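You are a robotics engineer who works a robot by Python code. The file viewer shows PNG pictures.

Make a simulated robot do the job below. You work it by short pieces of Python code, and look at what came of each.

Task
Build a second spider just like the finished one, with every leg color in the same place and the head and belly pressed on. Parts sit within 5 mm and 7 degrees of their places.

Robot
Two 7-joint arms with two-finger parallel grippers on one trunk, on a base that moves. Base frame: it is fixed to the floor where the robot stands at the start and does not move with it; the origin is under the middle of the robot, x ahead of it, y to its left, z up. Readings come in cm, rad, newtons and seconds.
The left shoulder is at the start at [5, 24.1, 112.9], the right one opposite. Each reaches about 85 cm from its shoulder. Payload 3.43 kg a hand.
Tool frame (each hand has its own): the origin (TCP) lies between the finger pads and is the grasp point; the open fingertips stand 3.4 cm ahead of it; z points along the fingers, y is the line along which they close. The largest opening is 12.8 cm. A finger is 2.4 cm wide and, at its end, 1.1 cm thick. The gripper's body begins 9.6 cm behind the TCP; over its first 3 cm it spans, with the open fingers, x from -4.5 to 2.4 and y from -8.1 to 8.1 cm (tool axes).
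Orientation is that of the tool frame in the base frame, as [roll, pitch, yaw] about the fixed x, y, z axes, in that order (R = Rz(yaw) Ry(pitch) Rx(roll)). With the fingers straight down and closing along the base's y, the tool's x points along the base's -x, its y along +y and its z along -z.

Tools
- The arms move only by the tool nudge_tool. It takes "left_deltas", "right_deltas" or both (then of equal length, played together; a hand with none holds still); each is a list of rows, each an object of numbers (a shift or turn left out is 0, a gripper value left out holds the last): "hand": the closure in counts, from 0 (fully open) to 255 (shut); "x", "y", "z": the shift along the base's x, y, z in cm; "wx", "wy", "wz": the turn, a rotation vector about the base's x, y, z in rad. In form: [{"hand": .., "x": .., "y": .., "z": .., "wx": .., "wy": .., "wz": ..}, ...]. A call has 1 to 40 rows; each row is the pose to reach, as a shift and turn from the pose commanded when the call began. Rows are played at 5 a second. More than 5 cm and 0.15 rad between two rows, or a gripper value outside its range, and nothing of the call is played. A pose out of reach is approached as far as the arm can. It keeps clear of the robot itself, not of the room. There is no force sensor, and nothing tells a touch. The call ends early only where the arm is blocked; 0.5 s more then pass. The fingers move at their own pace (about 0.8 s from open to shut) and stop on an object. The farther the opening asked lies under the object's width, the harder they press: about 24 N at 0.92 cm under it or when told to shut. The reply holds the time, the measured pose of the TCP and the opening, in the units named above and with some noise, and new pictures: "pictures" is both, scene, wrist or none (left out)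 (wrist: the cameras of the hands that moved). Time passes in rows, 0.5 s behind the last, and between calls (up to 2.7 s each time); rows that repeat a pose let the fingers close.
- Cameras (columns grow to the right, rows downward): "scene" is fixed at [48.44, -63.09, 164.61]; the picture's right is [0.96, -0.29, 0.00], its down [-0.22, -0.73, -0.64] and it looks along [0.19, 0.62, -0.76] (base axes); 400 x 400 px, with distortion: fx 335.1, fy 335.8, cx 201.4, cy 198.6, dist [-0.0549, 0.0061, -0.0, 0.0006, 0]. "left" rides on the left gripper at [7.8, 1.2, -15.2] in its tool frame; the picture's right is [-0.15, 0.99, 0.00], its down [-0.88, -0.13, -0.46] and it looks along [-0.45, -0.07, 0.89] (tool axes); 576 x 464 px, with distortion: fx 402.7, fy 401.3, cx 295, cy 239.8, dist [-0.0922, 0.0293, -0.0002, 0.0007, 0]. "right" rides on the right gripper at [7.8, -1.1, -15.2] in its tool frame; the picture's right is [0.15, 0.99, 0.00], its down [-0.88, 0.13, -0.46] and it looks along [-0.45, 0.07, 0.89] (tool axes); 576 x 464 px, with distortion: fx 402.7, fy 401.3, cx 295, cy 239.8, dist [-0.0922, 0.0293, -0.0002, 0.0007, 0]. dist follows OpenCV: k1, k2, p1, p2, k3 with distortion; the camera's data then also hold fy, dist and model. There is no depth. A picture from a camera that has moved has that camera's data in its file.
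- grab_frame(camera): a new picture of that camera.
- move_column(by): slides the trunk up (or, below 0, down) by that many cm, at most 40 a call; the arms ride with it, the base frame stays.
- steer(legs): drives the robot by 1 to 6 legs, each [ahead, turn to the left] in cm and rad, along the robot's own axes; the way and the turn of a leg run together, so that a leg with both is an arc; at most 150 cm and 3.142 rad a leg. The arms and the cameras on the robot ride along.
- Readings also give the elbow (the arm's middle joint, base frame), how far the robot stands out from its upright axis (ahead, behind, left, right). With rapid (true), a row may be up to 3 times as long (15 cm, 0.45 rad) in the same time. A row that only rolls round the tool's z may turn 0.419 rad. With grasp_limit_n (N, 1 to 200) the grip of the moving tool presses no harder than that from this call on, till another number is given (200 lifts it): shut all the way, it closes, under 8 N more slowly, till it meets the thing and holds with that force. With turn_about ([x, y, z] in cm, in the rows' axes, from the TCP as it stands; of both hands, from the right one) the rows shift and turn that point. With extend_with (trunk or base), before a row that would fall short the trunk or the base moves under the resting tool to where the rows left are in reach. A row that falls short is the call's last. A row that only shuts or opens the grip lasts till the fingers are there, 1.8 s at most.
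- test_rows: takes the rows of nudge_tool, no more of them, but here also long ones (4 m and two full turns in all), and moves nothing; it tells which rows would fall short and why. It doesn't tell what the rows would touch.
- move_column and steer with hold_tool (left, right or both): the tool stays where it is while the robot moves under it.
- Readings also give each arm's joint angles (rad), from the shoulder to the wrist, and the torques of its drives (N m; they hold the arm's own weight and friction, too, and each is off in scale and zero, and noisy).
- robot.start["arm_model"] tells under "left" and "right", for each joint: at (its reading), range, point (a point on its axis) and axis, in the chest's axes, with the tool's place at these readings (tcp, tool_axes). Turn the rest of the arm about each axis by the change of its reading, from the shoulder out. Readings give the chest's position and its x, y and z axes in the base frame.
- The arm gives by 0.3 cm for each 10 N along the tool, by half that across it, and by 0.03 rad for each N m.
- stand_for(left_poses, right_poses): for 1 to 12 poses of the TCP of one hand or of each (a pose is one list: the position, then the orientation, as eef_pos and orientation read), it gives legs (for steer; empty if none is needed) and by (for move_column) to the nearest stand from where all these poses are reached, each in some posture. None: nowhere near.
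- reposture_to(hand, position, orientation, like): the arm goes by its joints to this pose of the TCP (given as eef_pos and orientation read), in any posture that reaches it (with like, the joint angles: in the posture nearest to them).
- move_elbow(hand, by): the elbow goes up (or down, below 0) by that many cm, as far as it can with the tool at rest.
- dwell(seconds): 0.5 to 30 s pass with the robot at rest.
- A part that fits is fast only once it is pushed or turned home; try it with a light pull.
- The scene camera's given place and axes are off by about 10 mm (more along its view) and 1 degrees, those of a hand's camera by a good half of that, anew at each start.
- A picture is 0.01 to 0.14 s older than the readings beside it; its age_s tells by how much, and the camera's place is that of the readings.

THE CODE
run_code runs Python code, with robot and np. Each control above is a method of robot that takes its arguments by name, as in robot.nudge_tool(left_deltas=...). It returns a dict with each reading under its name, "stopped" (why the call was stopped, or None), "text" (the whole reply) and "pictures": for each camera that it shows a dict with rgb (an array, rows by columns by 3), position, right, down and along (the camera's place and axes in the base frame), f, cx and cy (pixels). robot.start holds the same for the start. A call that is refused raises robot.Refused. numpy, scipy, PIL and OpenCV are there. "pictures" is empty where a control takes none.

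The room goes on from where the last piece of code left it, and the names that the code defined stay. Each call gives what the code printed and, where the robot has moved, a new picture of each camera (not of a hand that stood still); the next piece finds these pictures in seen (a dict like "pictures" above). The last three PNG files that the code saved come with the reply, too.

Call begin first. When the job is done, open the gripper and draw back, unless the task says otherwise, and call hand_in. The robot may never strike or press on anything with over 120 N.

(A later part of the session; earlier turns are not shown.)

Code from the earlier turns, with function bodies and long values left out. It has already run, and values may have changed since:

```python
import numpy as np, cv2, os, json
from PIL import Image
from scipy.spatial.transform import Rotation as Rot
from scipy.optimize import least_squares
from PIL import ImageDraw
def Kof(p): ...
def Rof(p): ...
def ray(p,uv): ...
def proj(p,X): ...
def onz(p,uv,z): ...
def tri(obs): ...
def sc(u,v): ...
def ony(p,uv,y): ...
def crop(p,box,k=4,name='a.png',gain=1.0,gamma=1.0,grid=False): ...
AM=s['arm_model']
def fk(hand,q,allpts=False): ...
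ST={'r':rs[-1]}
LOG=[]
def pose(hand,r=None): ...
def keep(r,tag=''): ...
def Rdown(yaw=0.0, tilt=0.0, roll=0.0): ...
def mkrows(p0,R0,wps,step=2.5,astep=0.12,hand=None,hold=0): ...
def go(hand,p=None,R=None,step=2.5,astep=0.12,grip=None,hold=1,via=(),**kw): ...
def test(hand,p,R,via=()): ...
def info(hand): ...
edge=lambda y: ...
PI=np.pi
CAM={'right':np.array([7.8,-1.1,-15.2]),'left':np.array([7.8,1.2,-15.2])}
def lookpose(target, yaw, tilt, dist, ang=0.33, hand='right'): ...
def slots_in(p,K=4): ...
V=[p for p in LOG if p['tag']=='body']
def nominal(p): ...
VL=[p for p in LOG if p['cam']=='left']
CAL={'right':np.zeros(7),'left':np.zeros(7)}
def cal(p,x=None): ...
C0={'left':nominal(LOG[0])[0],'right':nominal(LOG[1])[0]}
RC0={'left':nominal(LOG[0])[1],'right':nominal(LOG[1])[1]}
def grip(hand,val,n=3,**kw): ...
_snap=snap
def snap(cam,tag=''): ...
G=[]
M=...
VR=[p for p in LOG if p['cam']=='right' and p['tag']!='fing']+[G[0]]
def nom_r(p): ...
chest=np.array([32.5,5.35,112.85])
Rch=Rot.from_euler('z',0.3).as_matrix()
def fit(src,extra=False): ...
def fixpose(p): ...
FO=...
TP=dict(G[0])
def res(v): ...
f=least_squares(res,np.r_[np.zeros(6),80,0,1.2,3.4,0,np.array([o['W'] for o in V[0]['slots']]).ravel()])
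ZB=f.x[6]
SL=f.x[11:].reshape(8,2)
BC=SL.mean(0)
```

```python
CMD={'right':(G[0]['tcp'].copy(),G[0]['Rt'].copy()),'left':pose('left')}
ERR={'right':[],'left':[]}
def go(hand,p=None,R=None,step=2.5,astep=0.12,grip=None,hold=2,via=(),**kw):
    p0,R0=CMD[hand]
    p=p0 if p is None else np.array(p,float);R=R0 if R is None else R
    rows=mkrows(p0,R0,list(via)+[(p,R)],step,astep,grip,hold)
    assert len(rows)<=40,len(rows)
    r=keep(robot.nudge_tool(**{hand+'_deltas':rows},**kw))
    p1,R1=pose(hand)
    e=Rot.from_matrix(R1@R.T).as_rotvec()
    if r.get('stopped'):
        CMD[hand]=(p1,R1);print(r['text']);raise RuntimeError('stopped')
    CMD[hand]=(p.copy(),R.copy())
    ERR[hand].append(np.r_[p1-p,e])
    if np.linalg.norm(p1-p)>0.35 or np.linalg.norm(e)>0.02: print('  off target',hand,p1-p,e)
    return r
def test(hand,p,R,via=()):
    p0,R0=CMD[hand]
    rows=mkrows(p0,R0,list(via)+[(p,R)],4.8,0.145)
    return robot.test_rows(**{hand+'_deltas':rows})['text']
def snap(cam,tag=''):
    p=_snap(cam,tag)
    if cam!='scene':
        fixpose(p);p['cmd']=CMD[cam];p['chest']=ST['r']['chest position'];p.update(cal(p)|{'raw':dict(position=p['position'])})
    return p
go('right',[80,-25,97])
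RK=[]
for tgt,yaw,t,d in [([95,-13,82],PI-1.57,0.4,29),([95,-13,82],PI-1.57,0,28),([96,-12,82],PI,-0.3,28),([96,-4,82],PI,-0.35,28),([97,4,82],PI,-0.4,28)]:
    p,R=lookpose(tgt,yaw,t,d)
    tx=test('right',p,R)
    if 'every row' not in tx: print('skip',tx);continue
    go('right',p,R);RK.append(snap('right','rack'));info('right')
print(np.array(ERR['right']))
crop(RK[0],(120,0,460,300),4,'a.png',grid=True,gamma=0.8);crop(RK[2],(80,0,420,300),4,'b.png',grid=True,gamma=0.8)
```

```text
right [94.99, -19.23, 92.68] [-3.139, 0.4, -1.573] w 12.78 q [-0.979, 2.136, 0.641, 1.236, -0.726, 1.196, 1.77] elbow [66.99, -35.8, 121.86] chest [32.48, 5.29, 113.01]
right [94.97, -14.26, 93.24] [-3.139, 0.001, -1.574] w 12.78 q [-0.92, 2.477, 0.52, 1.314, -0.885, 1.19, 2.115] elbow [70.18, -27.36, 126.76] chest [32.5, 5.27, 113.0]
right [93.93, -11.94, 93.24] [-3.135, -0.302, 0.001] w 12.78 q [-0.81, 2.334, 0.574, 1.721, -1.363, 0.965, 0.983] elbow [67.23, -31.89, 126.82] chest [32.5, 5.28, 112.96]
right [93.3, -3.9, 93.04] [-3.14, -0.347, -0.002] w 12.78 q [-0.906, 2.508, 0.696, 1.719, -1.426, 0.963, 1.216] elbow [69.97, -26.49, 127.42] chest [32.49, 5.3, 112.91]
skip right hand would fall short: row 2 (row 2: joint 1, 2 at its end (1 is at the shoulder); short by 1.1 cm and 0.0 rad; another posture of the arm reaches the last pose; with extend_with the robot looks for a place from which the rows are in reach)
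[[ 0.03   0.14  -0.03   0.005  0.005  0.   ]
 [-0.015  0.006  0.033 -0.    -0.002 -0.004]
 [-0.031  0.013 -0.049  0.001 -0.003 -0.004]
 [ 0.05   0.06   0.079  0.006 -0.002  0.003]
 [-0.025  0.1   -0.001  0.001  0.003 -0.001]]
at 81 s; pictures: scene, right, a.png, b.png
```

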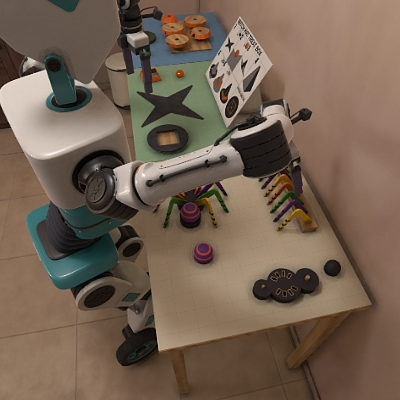

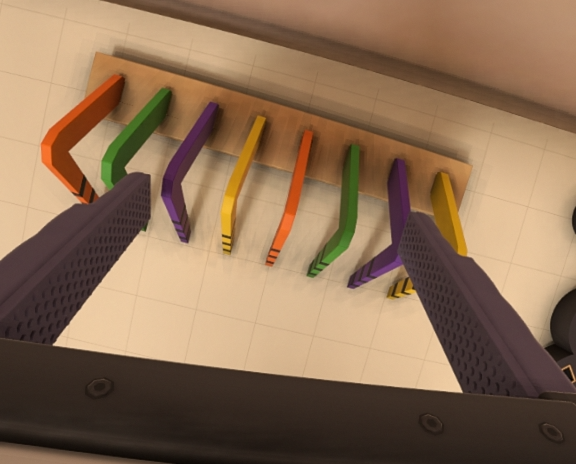

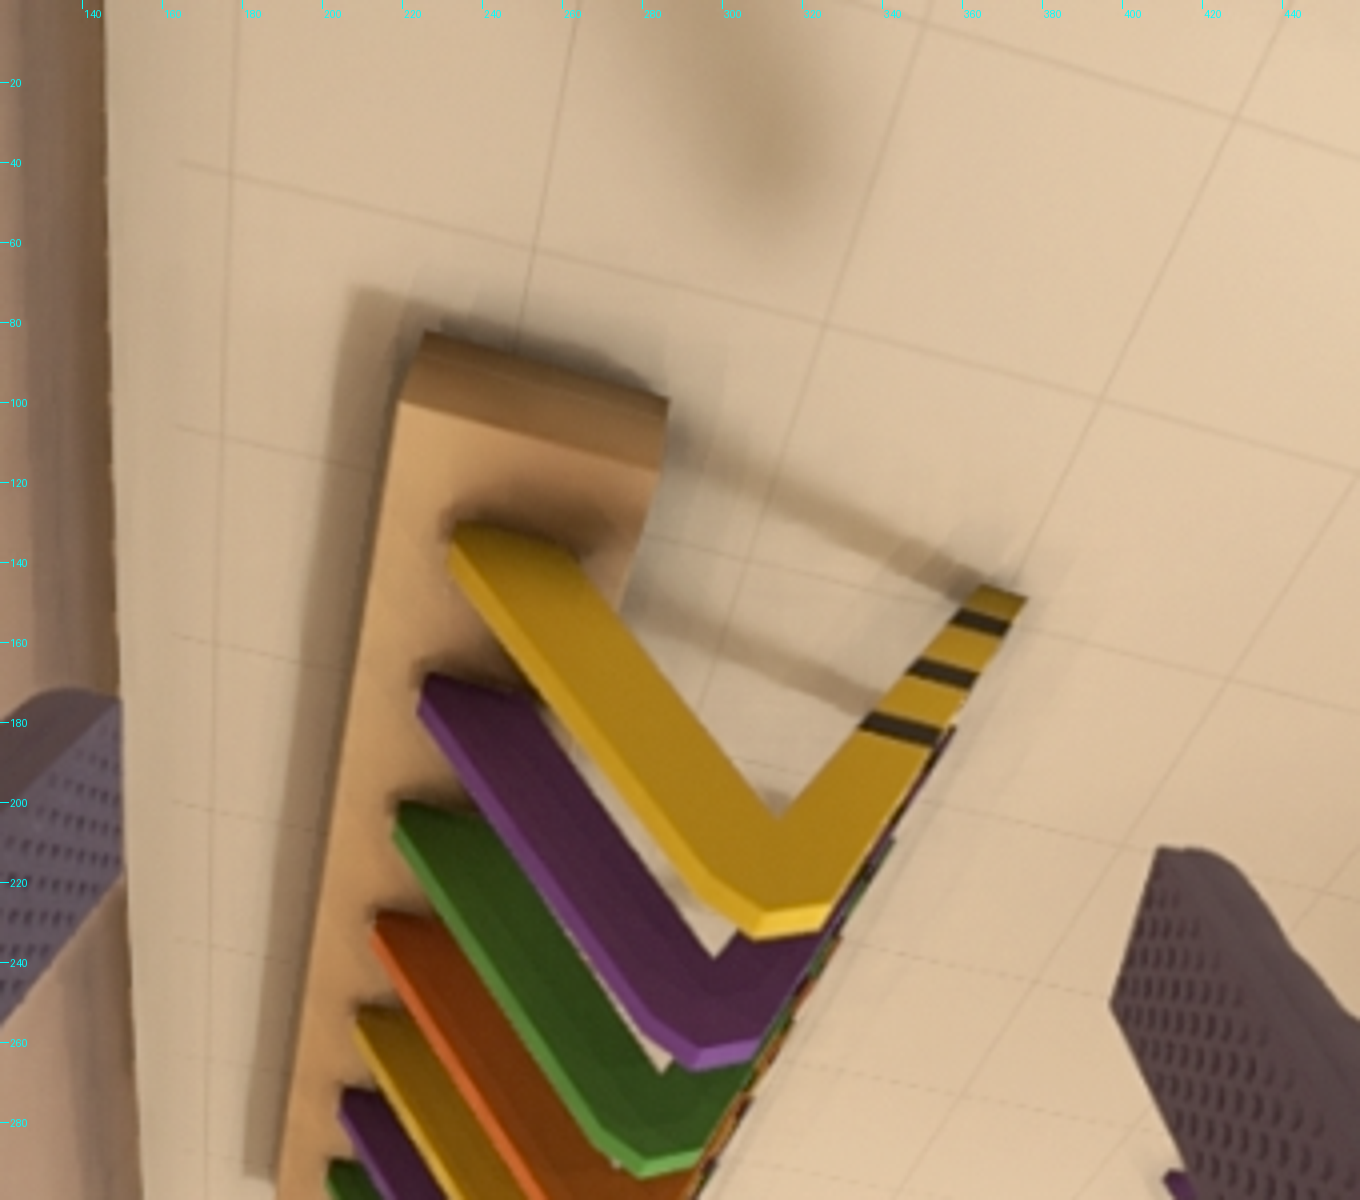

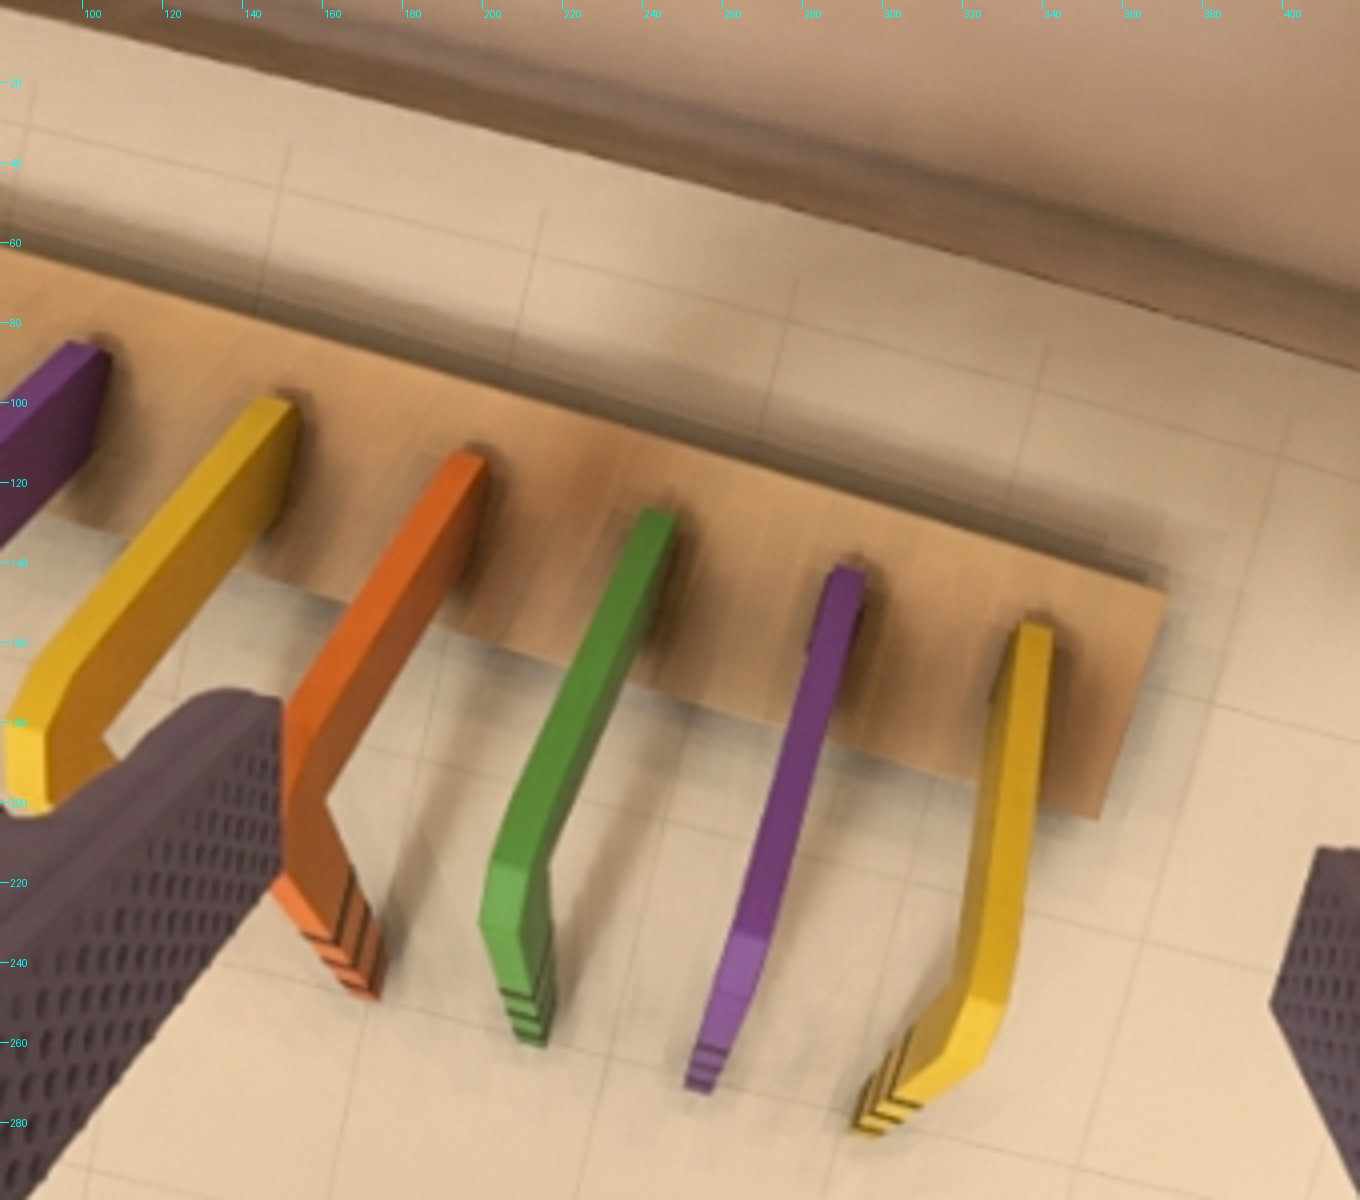

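```python
def px(X,Y,x0,y0,k=4): return np.array([X/k+x0-.5,Y/k+y0-.5])
a=lambda X,Y:px(X,Y,120,0);b=lambda X,Y:px(X,Y,80,0)
for n,u,v in [('K1 near',a(762,910),b(1007,1003)),('K2 near',a(832,903),b(985,1066)),('A near',a(452,540),b(1051,628)),('A far',a(447,562),b(1020,620)),('rack c1',a(400,400),b(1167,595)),('rack c2',a(660,472),b(1098,820)),('foot',a(1028,597),b(876,1138))]:
    print(n,*tri([(RK[0],u),(RK[2],v)]))
print('table',onz(RK[0],a(425,332),78),onz(RK[0],a(668,400),78))
crop(RK[1],(150,20,450,300),4,'a.png',grid=True,gamma=0.8)
crop(RK[3],(30,40,490,310),3,'b.png',grid=True,gamma=0.8)
```

```text
K1 near [ 93.018 -15.296  87.779] [array([1. , 0.3]), array([ 0.2, -1. ])]
K2 near [ 91.961 -15.196  87.354] [array([0.9, 0.3]), array([ 0.1, -0.9])]
A near [ 98.711 -16.085  81.006] [array([0.6, 0.1]), array([ 0.1, -0.5])]
A far [ 98.788 -15.525  80.886] [array([0.8, 0.1]), array([ 0.2, -0.7])]
rack c1 [ 99.697 -18.219  80.365] [array([1. , 0.2]), array([ 0.3, -0.8])]
rack c2 [ 95.383 -17.625  80.431] [array([0.6, 0.1]), array([ 0.1, -0.5])]
foot [ 88.076 -14.635  78.097] [array([0.4, 0.1]), array([ 0. , -0.4])]
table [ 99.769 -18.159  78.   ] [ 95.459 -17.545  78.   ]
at 81 s; pictures: a.png, b.png
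```

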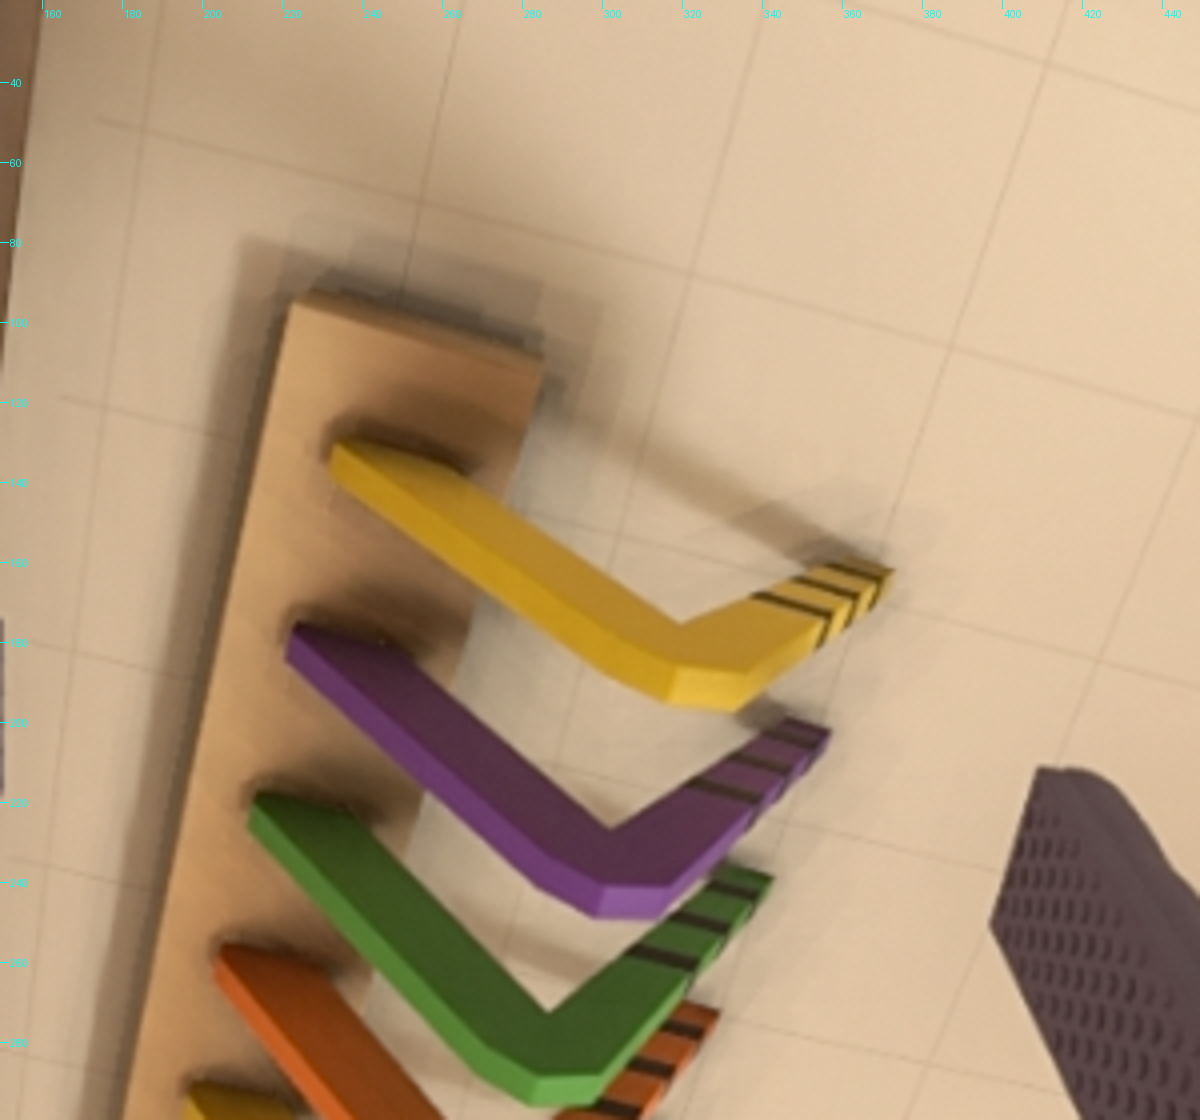

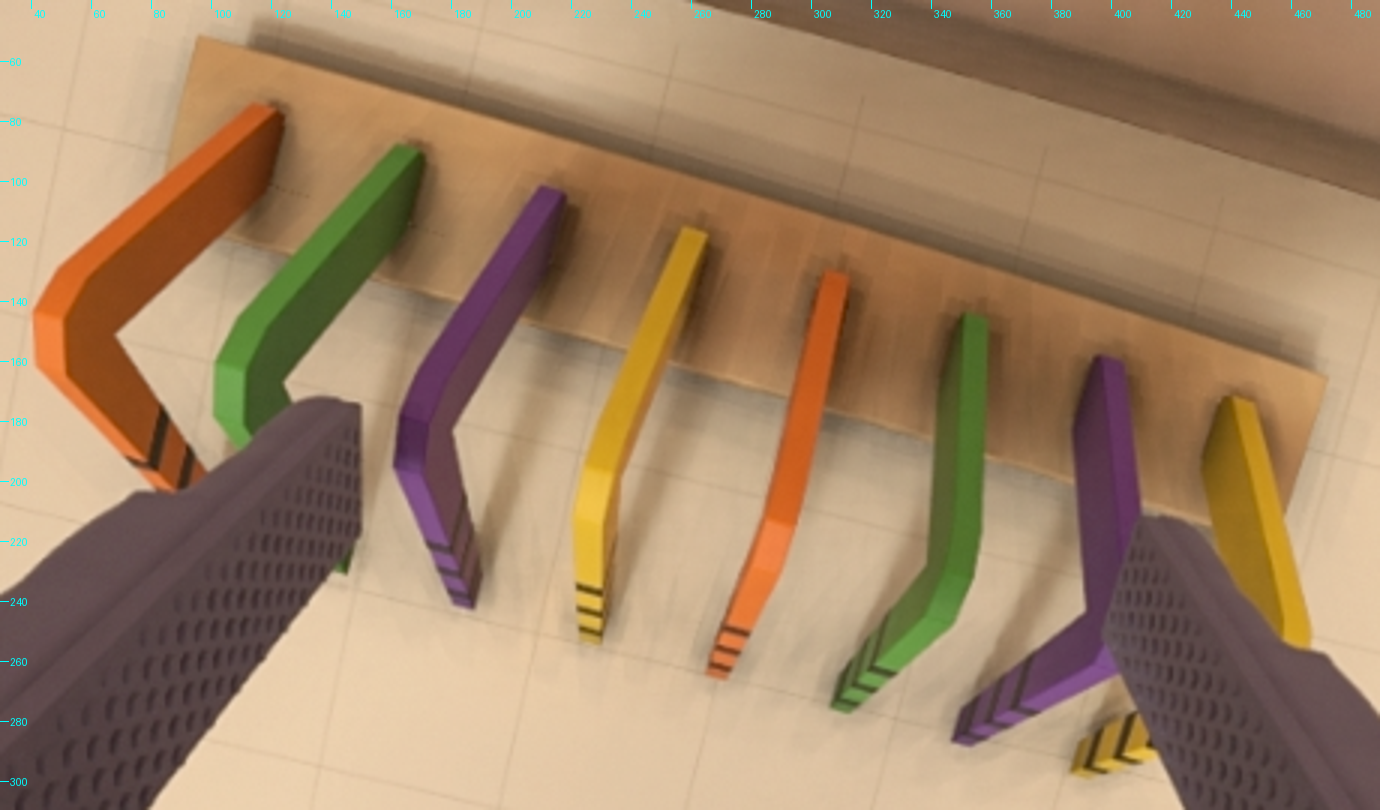

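```python
c3=lambda X,Y:px(X,Y,30,40,3)
r1=onz(RK[3],c3(1327,378),80.42);r2=onz(RK[3],c3(198,36),80.42);print(r1,r2,np.linalg.norm(r2-r1),np.degrees(np.arctan2(*(r2-r1)[1::-1])))
A=[onz(RK[3],c3(*u),80.95) for u in [(1238,398),(1110,357),(975,314),(837,271),(695,229),(552,187),(408,145),(263,104)]]
F=[onz(RK[3],c3(*u),78.05) for u in [(1081,777),(962,744),(841,712),(717,678),(591,642),(464,607)]]
for i in range(8): print(i,A[i],(F[i],np.degrees(np.arctan2(*(F[i]-A[i])[1::-1])),np.linalg.norm((F[i]-A[i])[:2])) if i<6 else '')
def rect(p,O,U,W,ur,wr,k=80,gamma=0.8):
    us=np.arange(ur[0],ur[1],1/k);ws=np.arange(wr[1],wr[0],-1/k)
    X=O+us[None,:,None]*U+ws[:,None,None]*W
    uv=proj(p,X.reshape(-1,3)).reshape(len(ws),len(us),2).astype(np.float32)
    im=cv2.remap(p['rgb'],uv[...,0],uv[...,1],cv2.INTER_CUBIC)
    I=Image.fromarray((255*(im/255.)**gamma).astype(np.uint8));d=ImageDraw.Draw(I)
    for u in range(int(np.ceil(ur[0])),int(ur[1])+1):
        d.text(((u-ur[0])*k+2,0),str(u),fill='blue')
        for w in range(int(np.ceil(wr[0])),int(wr[1])+1):
            x,y=(u-ur[0])*k,(wr[1]-w)*k;d.line([x-3,y,x+3,y],fill='cyan');d.line([x,y-3,x,y+3],fill='cyan')
            d.text((0,y),str(w),fill='blue')
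    return I
ang=np.radians(172.2);U=np.array([np.cos(ang),np.sin(ang),0])
rect(RK[0],np.array([98.72,-16.08,78]),U,np.array([0,0,1.]),(-2,12),(-1,11)).save('a.png')
```

```text
[ 99.516 -18.133  80.42 ] [103.587  10.435  80.42 ] 28.856684829852313 81.8894412489604
0 [ 98.601 -15.67   80.95 ] (array([ 87.923, -14.331,  78.05 ]), np.float64(172.8535924170526), np.float64(10.762001810540195))
1 [ 99.09  -12.289  80.95 ] (array([ 88.444, -10.842,  78.05 ]), np.float64(172.25884432225232), np.float64(10.744244386590706))
2 [99.601 -8.836 80.95 ] (array([88.911, -7.394, 78.05 ]), np.float64(172.3196652589718), np.float64(10.787217061603991))
3 [100.108  -5.398  80.95 ] (array([89.407, -3.929, 78.05 ]), np.float64(172.18246183568527), np.float64(10.801246595040444))
4 [100.588  -1.931  80.95 ] (array([89.937, -0.455, 78.05 ]), np.float64(172.108352317791), np.float64(10.752836066773106))
5 [101.079   1.523  80.95 ] (array([90.426,  3.012, 78.05 ]), np.float64(172.0432414802333), np.float64(10.75723528982482))
6 [101.585   4.989  80.95 ] 
7 [102.081   8.485  80.95 ]
at 81 s; pictures: a.png
```

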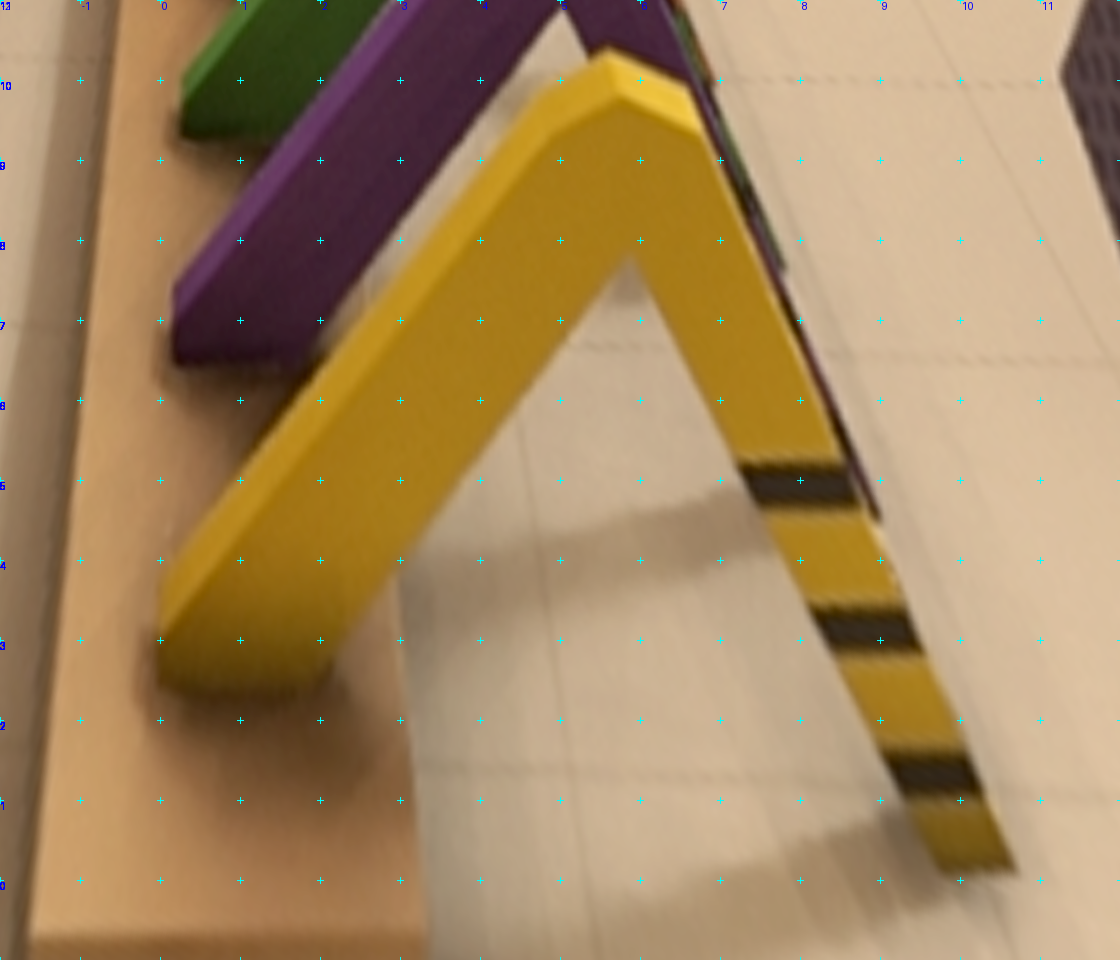

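```python
ZT=78.0
RANG=np.radians(172.05)
def uvec(a): return np.array([np.cos(a),np.sin(a),0.])
RA=[np.array([98.63+0.497*i,-15.76+3.463*i,ZT]) for i in range(8)]   # leg origin (u=0) in the rack
HEADDIR=np.radians(174.03)
SLOT={'L1':40,'L2':73,'L3':107,'L4':140,'R1':-40,'R2':-73,'R3':-107,'R4':-140}
COL={'L1':'purple','L2':'yellow','L3':'orange','L4':'green','R1':'orange','R2':'purple','R3':'green','R4':'yellow'}
TILT=-0.3;GU,GH=4.2,8.65
def legtool(O,phi,dz=0,tilt=None): return np.array(O)+GU*uvec(phi)+[0,0,GH+dz],Rdown(phi,TILT if tilt is None else tilt)
def slotO(n):
    phi=HEADDIR+np.radians(SLOT[n]);return np.r_[BC,ZT]+1.85*uvec(phi),phi
def ik(hand,p,R,q0,w=0.02,chest=None,Rc=None):
    chest=np.array(ST['r']['chest position']) if chest is None else chest
    Rc=np.array(ST['r']['chest axes']).T if Rc is None else Rc
    rg=np.array(AM[hand]['range']);
    def r(q):
        T,Rt=fk(hand,q);m=np.minimum(q-rg[:,0],rg[:,1]-q)
        return np.r_[(chest+Rc@T-p),30*Rot.from_matrix(Rc@Rt@R.T).as_rotvec(),w/(m+0.05)]
    f=least_squares(r,np.clip(q0,rg[:,0]+.01,rg[:,1]-.01),bounds=(rg[:,0],rg[:,1]))
    m=np.minimum(f.x-rg[:,0],rg[:,1]-f.x)
    return f.x,np.linalg.norm(f.fun[:6]),m.min(),m.argmin()+1
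q0=np.array([-0.3,1.8,0.3,1.6,-1.3,1.5,0.5])
for i in (0,4,7):
    for dz in (0,10): print('rack',i,dz,*ik('right',*legtool(RA[i],RANG,dz),q0))
for n in SLOT:
    for dz in (0,10):
        q=q0.copy();q[6]=0.5-np.radians(SLOT[n])
        print(n,dz,*ik('right',*legtool(*slotO(n),dz),q))
```

```text
rack 0 0 [-0.928  2.324  0.502  1.695 -1.474  0.853  1.154] 0.001207597972421522 0.22411382520116285 1
rack 0 10 [-0.784  2.245  0.667  1.681 -1.392  1.142  1.039] 0.00045994213713092236 0.32042571901755856 2
rack 4 0 [-1.152  2.566  0.811  1.532 -1.485  0.975  1.323] 1.3594308671698632 2.220446049250313e-16 1
rack 4 10 [-1.104  2.539  1.043  1.454 -1.444  1.27   1.219] 0.04304838105316475 0.026444960276386986 2
rack 7 0 [-1.152  2.566  0.907  1.6   -1.541  0.936  1.416] 8.74087154640887 2.220446049250313e-16 1
rack 7 10 [-1.152  2.566  1.15   1.507 -1.511  1.208  1.327] 6.649307847126653 4.440892098500626e-16 2
L1 0 [-0.722  0.958  0.99   2.05  -1.809  1.627 -0.327] 0.0002846685073508575 0.3800219560246436 6
L1 10 [ 1.148  2.069 -1.109  2.036 -1.27   1.27  -0.296] 0.00020013150648228345 0.47758172780268415 4
L2 0 [-0.683  1.143  0.905  1.738 -1.613  1.633 -1.009] 0.00023657391820650577 0.37383875301494696 6
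L2 10 [ 0.804  1.974 -0.893  1.724 -1.04   1.335 -1.075] 6.840770971585847e-05 0.5915636215669262 2
L3 0 [-0.458  1.454  0.468  1.42  -1.377  1.59  -1.664] 0.0002959160417539411 0.41692640251848045 6
L3 10 [ 0.064  1.934 -0.316  1.406 -0.868  1.457 -1.775] 8.681291814220266e-05 0.5501146389617884 6
L4 0 [-0.773  2.008  0.167  1.2   -0.772  1.341 -2.408] 0.0006569361886926168 0.378972096382693 1
L4 10 [-0.515  2.046  0.129  1.185 -0.799  1.568 -2.353] 0.0003438454193977378 0.4386935091319306 6
R1 0 [-0.551  1.434  0.469  2.287 -2.011  1.635  1.739] 0.0011237642422627142 0.22674257831335787 4
R1 10 [ 0.243  1.972 -0.21   2.27  -1.539  1.402  1.733] 0.0007540287464619544 0.24305319100445644 4
R2 0 [-0.619  2.047  0.273  2.059 -1.613  1.268  2.421] 0.00028667407193159284 0.4547585902692979 4
R2 10 [-0.315  2.082  0.258  2.044 -1.405  1.468  2.285] 0.00018603597449007382 0.46936978164089904 4
R3 0 [-0.781  2.242  0.305  1.737 -1.272  1.235  2.73 ] 0.000883384158532672 0.2716585266229852 7
R3 10 [-0.559  2.213  0.363  1.723 -1.204  1.5    2.661] 0.0004524402830635182 0.34143281937204417 7
R4 0 [-0.852  2.424  0.099  1.428 -0.807  1.178  2.874] 0.004531424501238814 0.12793342801163377 7
R4 10 [-0.636  2.408  0.132  1.414 -0.828  1.427  2.864] 0.0033985700293439835 0.1376332891543357 7
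at 81 s; pictures: none, as the robot has not moved
```

```python
rng=np.random.default_rng(0)
def allik(hand,p,R,n=30,**kw):
    rg=np.array(AM[hand]['range']);out=[]
    for i in range(n):
        q,e,m,j=ik(hand,p,R,rng.uniform(rg[:,0],rg[:,1]),**kw)
        if e<0.05 and not any(np.abs(q-o[0]).max()<0.4 for o in out): out.append((q,m,j))
    return sorted(out,key=lambda o:-o[1])
for name,ps in [('rack0',legtool(RA[0],RANG)),('rack4',legtool(RA[4],RANG)),('rack7',legtool(RA[7],RANG))]+[(n,legtool(*slotO(n))) for n in SLOT]:
    print(name)
    for q,m,j in allik('right',*ps,n=20): print('   ',q,round(m,2),j,'elbow',np.array(ST['r']['chest position'])+np.array(ST['r']['chest axes']).T@fk('right',q,True)[2][3])
```

```text
rack0
    [ 1.51   1.082 -1.608  1.695 -1.877  1.341  1.097] 0.67 6 elbow [ 67.77  -36.691 111.864]
    [ 1.478  1.082 -1.565  1.695  1.252 -1.356 -2.05 ] 0.65 6 elbow [ 67.733 -36.705 111.416]
    [-0.928  2.324  0.502  1.695 -1.474  0.853  1.154] 0.22 1 elbow [ 68.636 -31.74  124.647]
    [ 0.828 -0.268  0.645  1.695  2.474  1.881 -0.332] 0.13 6 elbow [64.594 -2.621 93.644]
    [ 2.108 -0.303  2.447  1.695  1.258  0.656 -0.694] 0.1 2 elbow [ 67.374  -0.736 126.923]
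rack4
    [ 1.602  0.674 -1.737  1.466 -1.821  1.334  1.281] 0.67 6 elbow [ 73.975 -25.737 113.39 ]
rack7
    [ 1.593  0.335 -1.745  1.13  -1.77   1.335  1.281] 0.67 6 elbow [ 75.447 -15.359 113.25 ]
    [ 1.555  0.34  -1.673  1.129  1.315 -1.372 -1.87 ] 0.64 6 elbow [ 75.445 -15.498 112.235]
    [ 0.933 -0.299  0.079  1.13   2.722  1.792  0.453] 0.1 2 elbow [65.642 -0.276 96.838]
L1
    [ 2.11   0.182  2.011  2.05   1.507  1.101 -2.428] 0.46 4 elbow [ 71.724 -15.526 127.667]
    [ 2.051  0.156  1.98   2.05  -1.595 -1.166  0.71 ] 0.46 4 elbow [ 72.408 -14.512 126.23 ]
    [ 0.908  2.04  -1.285  2.05  -1.353  0.873 -0.319] 0.46 4 elbow [ 43.895 -46.261 120.947]
    [-0.722  0.958  0.99   2.05  -1.809  1.627 -0.327] 0.38 6 elbow [ 42.557 -44.372  99.828]
    [ 0.279  2.201 -0.975  2.05   2.183 -0.532  2.593] 0.37 2 elbow [ 48.68  -42.174 129.496]
    [-0.608  0.911  0.951  2.05   1.282 -1.709  2.793] 0.21 7 elbow [ 43.176 -43.324  97.714]
    [-0.283  2.503 -0.89   2.05  -2.723 -0.371  1.42 ] 0.06 2 elbow [ 57.788 -32.754 135.575]
L2
    [ 0.761  1.904 -1.129  1.738 -1.085  1.06  -1.139] 0.66 2 elbow [ 48.274 -46.341 119.618]
    [ 1.963  0.266  1.956  1.738 -1.783 -1.329  0.387] 0.61 3 elbow [ 73.586 -17.604 123.456]
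    [ 2.331  0.454  2.174  1.737  0.948  0.958 -2.576] 0.39 3 elbow [ 68.398 -24.585 130.79 ]
    [-0.683  1.143  0.905  1.738 -1.613  1.633 -1.009] 0.37 6 elbow [ 46.947 -45.678 103.273]
    [-0.677  1.141  0.903  1.737  1.526 -1.636  2.133] 0.37 6 elbow [ 46.962 -45.652 103.197]
    [-0.501  2.478 -0.836  1.738 -2.719 -0.737  0.923] 0.09 2 elbow [ 62.296 -31.924 132.892]
L3
    [ 0.083  1.725 -0.394  1.42  -1.058  1.337 -1.758] 0.67 6 elbow [ 54.929 -45.187 117.051]
    [ 0.38   1.658 -0.599  1.42   1.989 -1.406  1.419] 0.6 6 elbow [ 54.461 -45.572 115.002]
    [ 1.868  0.307  1.969  1.42  -1.929 -1.453  0.085] 0.55 6 elbow [ 74.387 -18.616 120.658]
    [-0.458  1.454  0.468  1.42  -1.377  1.59  -1.664] 0.42 6 elbow [ 53.899 -45.655 109.679]
    [-0.447  1.451  0.46   1.42   1.761 -1.593  1.478] 0.41 6 elbow [ 53.899 -45.646 109.595]
    [ 2.277  0.558  2.344  1.42   0.584  1.089 -2.758] 0.22 3 elbow [ 69.033 -27.074 128.439]
L4
    [ 1.784  0.268  1.971  1.2   -2.023 -1.526 -0.245] 0.48 6 elbow [ 74.962 -17.25  118.371]
    [ 1.616  1.382 -1.755  1.2   -1.274  1.627 -2.234] 0.38 6 elbow [ 60.703 -42.697 112.907]
    [-0.773  2.008  0.167  1.2   -0.772  1.341 -2.408] 0.38 1 elbow [ 62.964 -39.758 121.156]
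    [ 1.599  1.382 -1.734  1.2    1.863 -1.631  0.909] 0.38 6 elbow [ 60.694 -42.702 112.819]
    [-0.791  1.973  0.237  1.2    2.312 -1.367  0.76 ] 0.36 1 elbow [ 62.618 -40.282 120.381]
    [1.61  0.218 1.748 1.2   1.378 1.699 2.839] 0.16 7 elbow [ 75.445 -15.668 113.725]
R1
    [-0.547  1.433  0.466  2.286  1.13  -1.636 -1.403] 0.23 4 elbow [ 53.288 -45.778 109.11 ]
    [ 0.064  1.789 -0.324  2.286  1.266 -1.309 -1.275] 0.23 4 elbow [ 54.823 -44.855 119.111]
    [-0.551  1.434  0.469  2.287 -2.011  1.635  1.739] 0.23 4 elbow [ 53.289 -45.781 109.138]
    [ 0.05   1.798 -0.315  2.287 -1.873  1.299  1.87 ] 0.23 4 elbow [ 54.878 -44.773 119.393]
    [ 2.282 -0.224  2.396  2.286  1.626  0.464 -0.809] 0.17 3 elbow [ 65.754  -3.807 131.727]
    [ 0.714 -0.36   0.889  2.286 -0.929 -1.954  2.847] 0.04 2 elbow [61.    -1.198 91.402]
R2
    [-0.622  2.043  0.279  2.058  1.527 -1.273 -0.721] 0.46 4 elbow [ 62.101 -39.411 123.656]
    [-0.619  2.047  0.273  2.059 -1.613  1.268  2.421] 0.45 4 elbow [ 62.117 -39.345 123.771]
    [ 1.703  1.379 -1.844  2.058  1.315 -1.646 -0.778] 0.36 6 elbow [ 60.726 -42.678 113.419]
    [ 1.7    1.38  -1.84   2.058 -1.827  1.647  2.364] 0.36 6 elbow [ 60.723 -42.68  113.401]
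    [ 2.225 -0.282  2.442  2.058  0.934  0.506  0.547] 0.12 2 elbow [ 65.934  -1.829 130.034]
    [ 0.748 -0.347  0.774  2.058  2.034  1.943  0.425] 0.05 2 elbow [61.917 -1.173 92.16 ]
R3
    [ 1.811  1.212 -1.989  1.737  1.517 -1.648 -0.361] 0.36 6 elbow [ 64.663 -39.693 115.142]
    [-0.781  2.242  0.305  1.737 -1.272  1.235  2.73 ] 0.27 7 elbow [ 66.031 -34.587 125.599]
    [ 2.084 -0.221  2.352  1.737  0.692  0.822  1.379] 0.18 2 elbow [ 68.888  -3.011 126.691]
    [ 0.975 -0.309  0.936  1.737  1.831  1.887  1.05 ] 0.09 2 elbow [66.432 -1.187 97.023]
R4
    [ 1.796  1.145 -2.008  1.428  1.685 -1.656 -0.044] 0.35 6 elbow [ 66.167 -38.283 115.335]
    [ 1.898 -0.103  2.158  1.428  0.802  1.175  1.864] 0.3 2 elbow [ 72.329  -5.986 121.822]
    [ 1.864 -0.125  2.107  1.428 -2.282 -1.206 -1.308] 0.28 2 elbow [ 72.369  -5.339 120.875]
    [-0.906  2.257  0.342  1.428  2.099 -1.32  -0.155] 0.25 1 elbow [ 67.626 -33.732 123.866]
    [-0.852  2.424  0.099  1.428 -0.807  1.178  2.874] 0.13 7 elbow [ 68.52  -29.969 126.879]
at 81 s; pictures: none, as the robot has not moved
```

```python
def repost(hand,p,R,like):
    q,e,m,j=ik(hand,p,R,np.array(like,float),w=0.002)
    r=keep(robot.reposture_to(hand=hand,position=[float(x) for x in p],orientation=[float(x) for x in Rot.from_matrix(R).as_euler('xyz')],like=[float(x) for x in like]))
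    CMD[hand]=(np.array(p,float),R.copy());info(hand);print('err',pose(hand)[0]-p)
    return r
go('right',[92,-8,99],Rdown(RANG,TILT))
go('right',[82,-22,103],Rdown(RANG,TILT));info('right')
q,e,m,j=ik('right',*CMD['right'],np.array([1.51,1.2,-1.7,2.0,-1.877,1.5,1.097]),w=0.002);print(q,e,m,j)
repost('right',*CMD['right'],q)
Vc=[cal(p) for p in V]
for k,i in enumerate((7,2)):
    rect(Vc[i],np.r_[BC,ZB],uvec(HEADDIR),uvec(HEADDIR+PI/2),(-10.5,9.5),(-5,5),k=70,gamma=0.7).save('ab'[k]+'.png')
```

```text
right [82.12, -21.87, 102.87] [-3.139, -0.3, -0.14] w 12.78 q [-0.173, 1.81, 0.489, 2.108, -1.468, 1.562, 1.063] elbow [55.98, -43.93, 120.67] chest [32.5, 5.31, 112.91]
[ 2.227  1.446 -1.818  2.112 -1.562  1.738  1.074] 4.892842681348304e-06 0.2689571764580736 6
right [81.96, -22.05, 102.95] [3.14, -0.297, -0.139] w 12.78 q [2.222, 1.443, -1.808, 2.107, -1.559, 1.744, 1.072] elbow [58.08, -43.98, 115.88] chest [32.34, 5.28, 112.86]
err [-0.04 -0.05 -0.05]
at 90 s; pictures: scene, right, a.png, b.png
```

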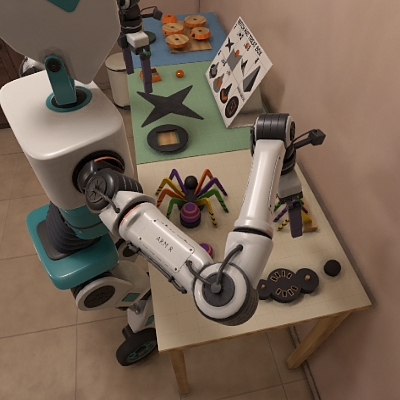

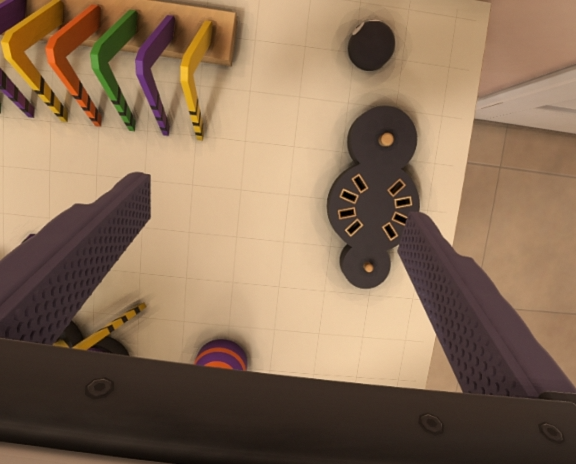

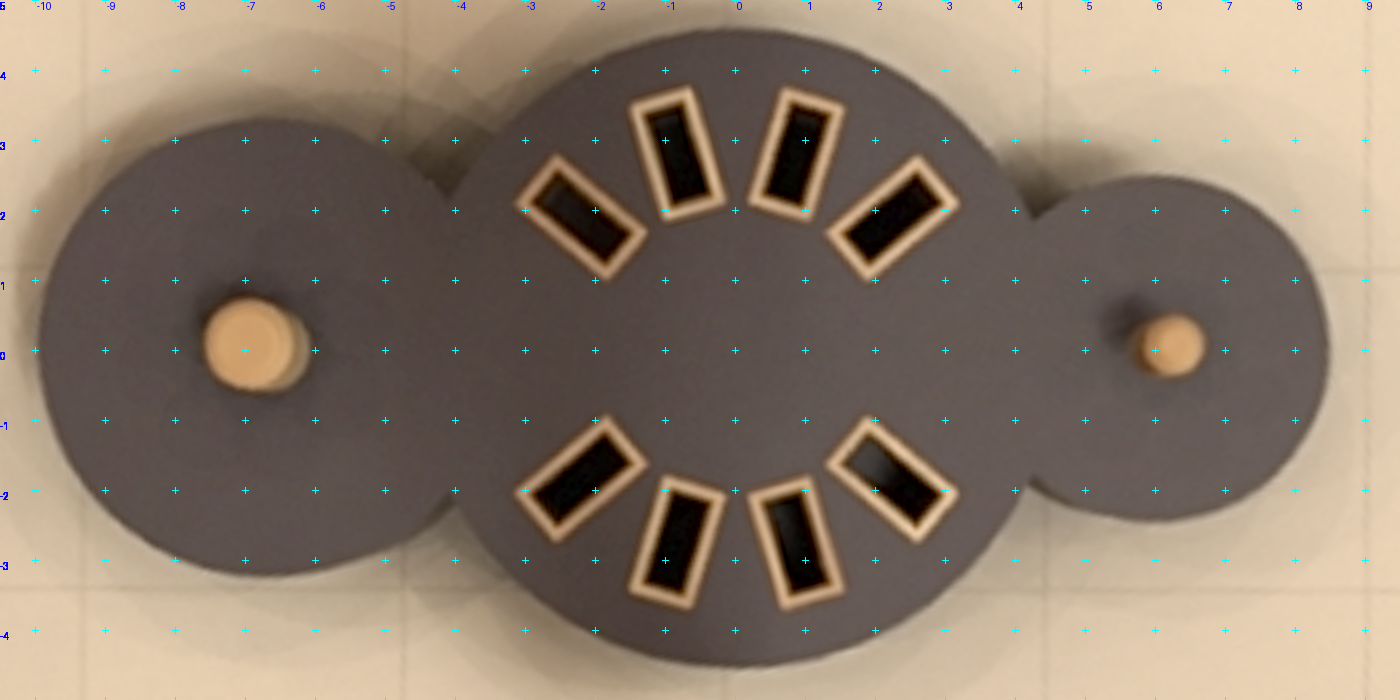

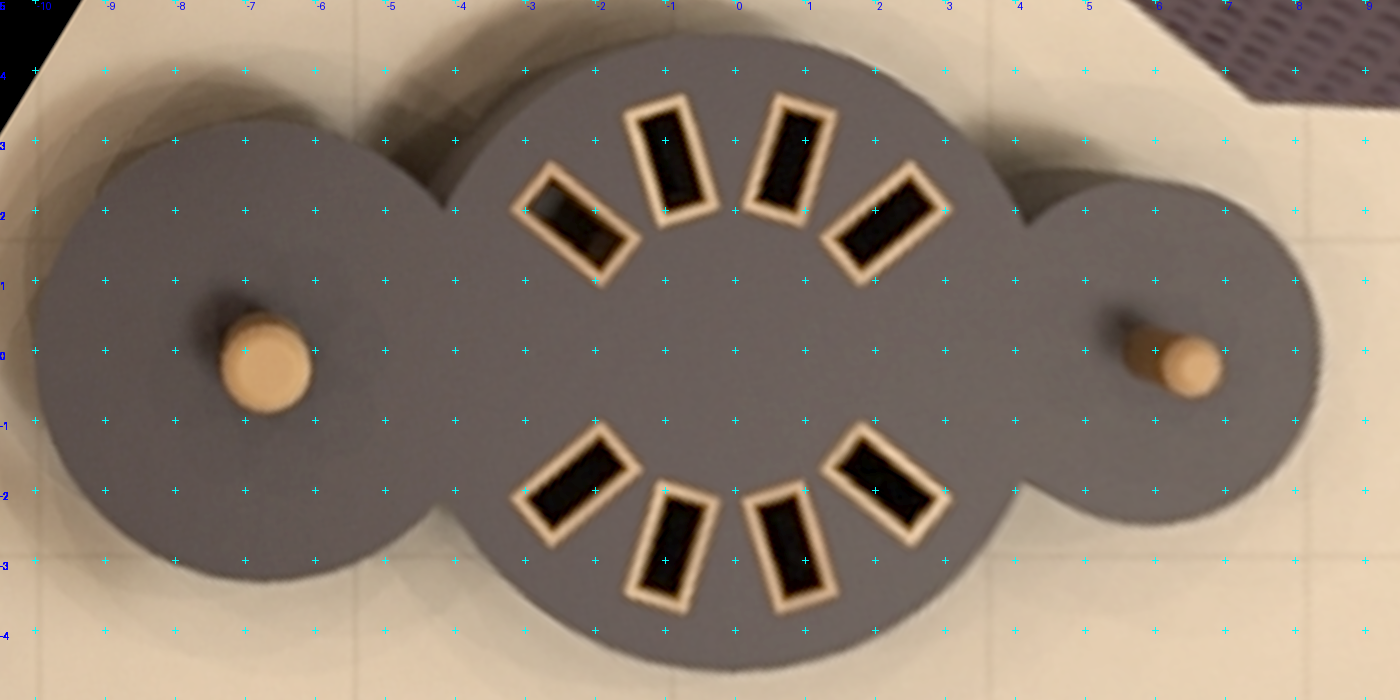

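```python
LEG=np.array([(0,2.45),(0,2.98),(4.9,9.3),(5.75,9.78),(6.82,9.35),(10.72,0.08),(9.8,0.08),(5.85,7.8),(2.1,2.8),(2.1,2.45)])
def legT(O,phi):
    return np.array(O,float),Rot.from_euler('z',phi).as_matrix()
def legpts(T,side): return T[0]+np.c_[LEG[:,0],np.full(len(LEG),side*0.3),LEG[:,1]]@T[1].T
def overlay(p,box,k=5,legs=(),polys=(),pts=(),name='a.png',gamma=0.8):
    I=crop(p,box,k,None,gamma=gamma,grid=True);d=ImageDraw.Draw(I);o=np.array(box[:2],int)
    f=lambda X:[tuple(u) for u in (proj(p,np.atleast_2d(X))-o+.5)*k]
    for T in legs:
        a,b=legpts(T,1),legpts(T,-1)
        for P_ in (a,b): d.line(f(P_[:6]),fill='cyan')
        for i in (1,3,4,5): d.line(f(np.array([a[i],b[i]])),fill='cyan')
    for P_ in polys: d.line(f(np.r_[P_,P_[:1]]),fill='red')
    for X in pts:
        u=f(X)[0];d.line([u[0]-5,u[1],u[0]+5,u[1]],fill='lime');d.line([u[0],u[1]-5,u[0],u[1]+5],fill='lime')
    if name:I.save(name)
    return I
p,R=legtool(RA[0],RANG,6)
print(test('right',p,R))
go('right',p,R,grip=216,via=[(p+[0,0,4],R)]);info('right')
h1=snap('right','hover')
overlay(h1,(170,30,390,270),legs=[legT(RA[i],RANG) for i in (0,1)])
```

```text
every row is in reach
right [94.49, -15.09, 92.66] [3.14, -0.297, -0.139] w 1.99 q [1.883, 1.059, -1.909, 1.695, -1.691, 1.346, 1.086] elbow [67.66, -36.36, 117.38] chest [32.37, 5.28, 112.87]
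at 92 s; pictures: scene, right, a.png
```

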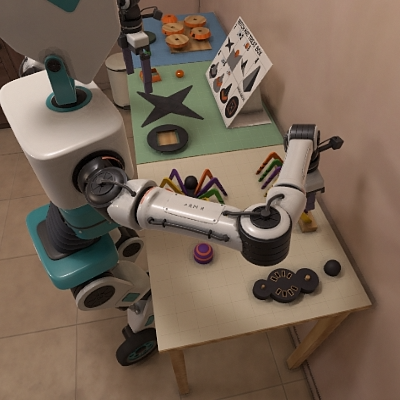

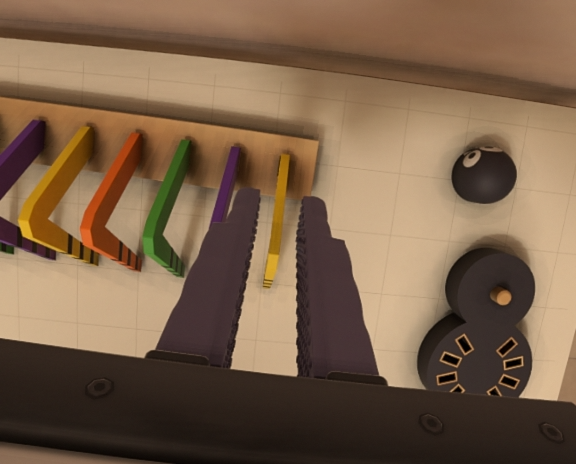

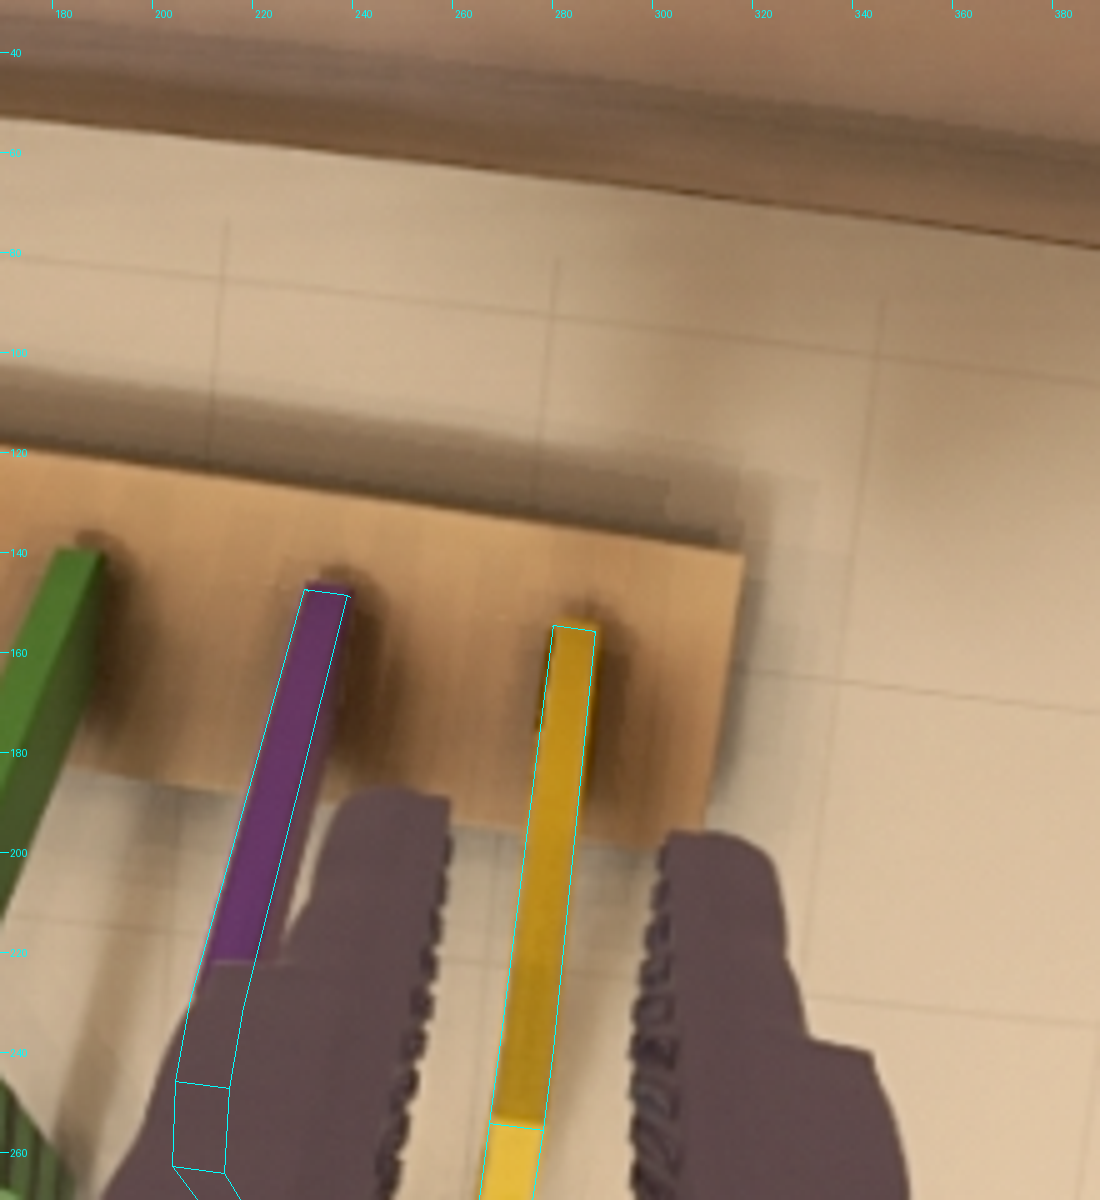

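```python
p,R=legtool(RA[0],RANG,0)
go('right',p,R,step=1.5,hold=3);info('right')
h2=snap('right','pregrasp')
print('leg in tool (model)',h2['Rt'].T@(RA[0]+4*uvec(RANG)+[0,0,7]-h2['tcp']))
overlay(h2,(200,110,360,330),k=5,legs=[legT(RA[i],RANG) for i in (0,1)])
```

```text
right [94.47, -15.26, 86.69] [3.14, -0.297, -0.139] w 1.99 q [1.822, 1.045, -2.004, 1.691, -1.745, 1.208, 1.127] elbow [68.18, -35.89, 115.61] chest [32.57, 5.36, 112.25]
leg in tool (model) [-0.358 -0.069  1.722]
at 94 s; pictures: scene, right, a.png
```

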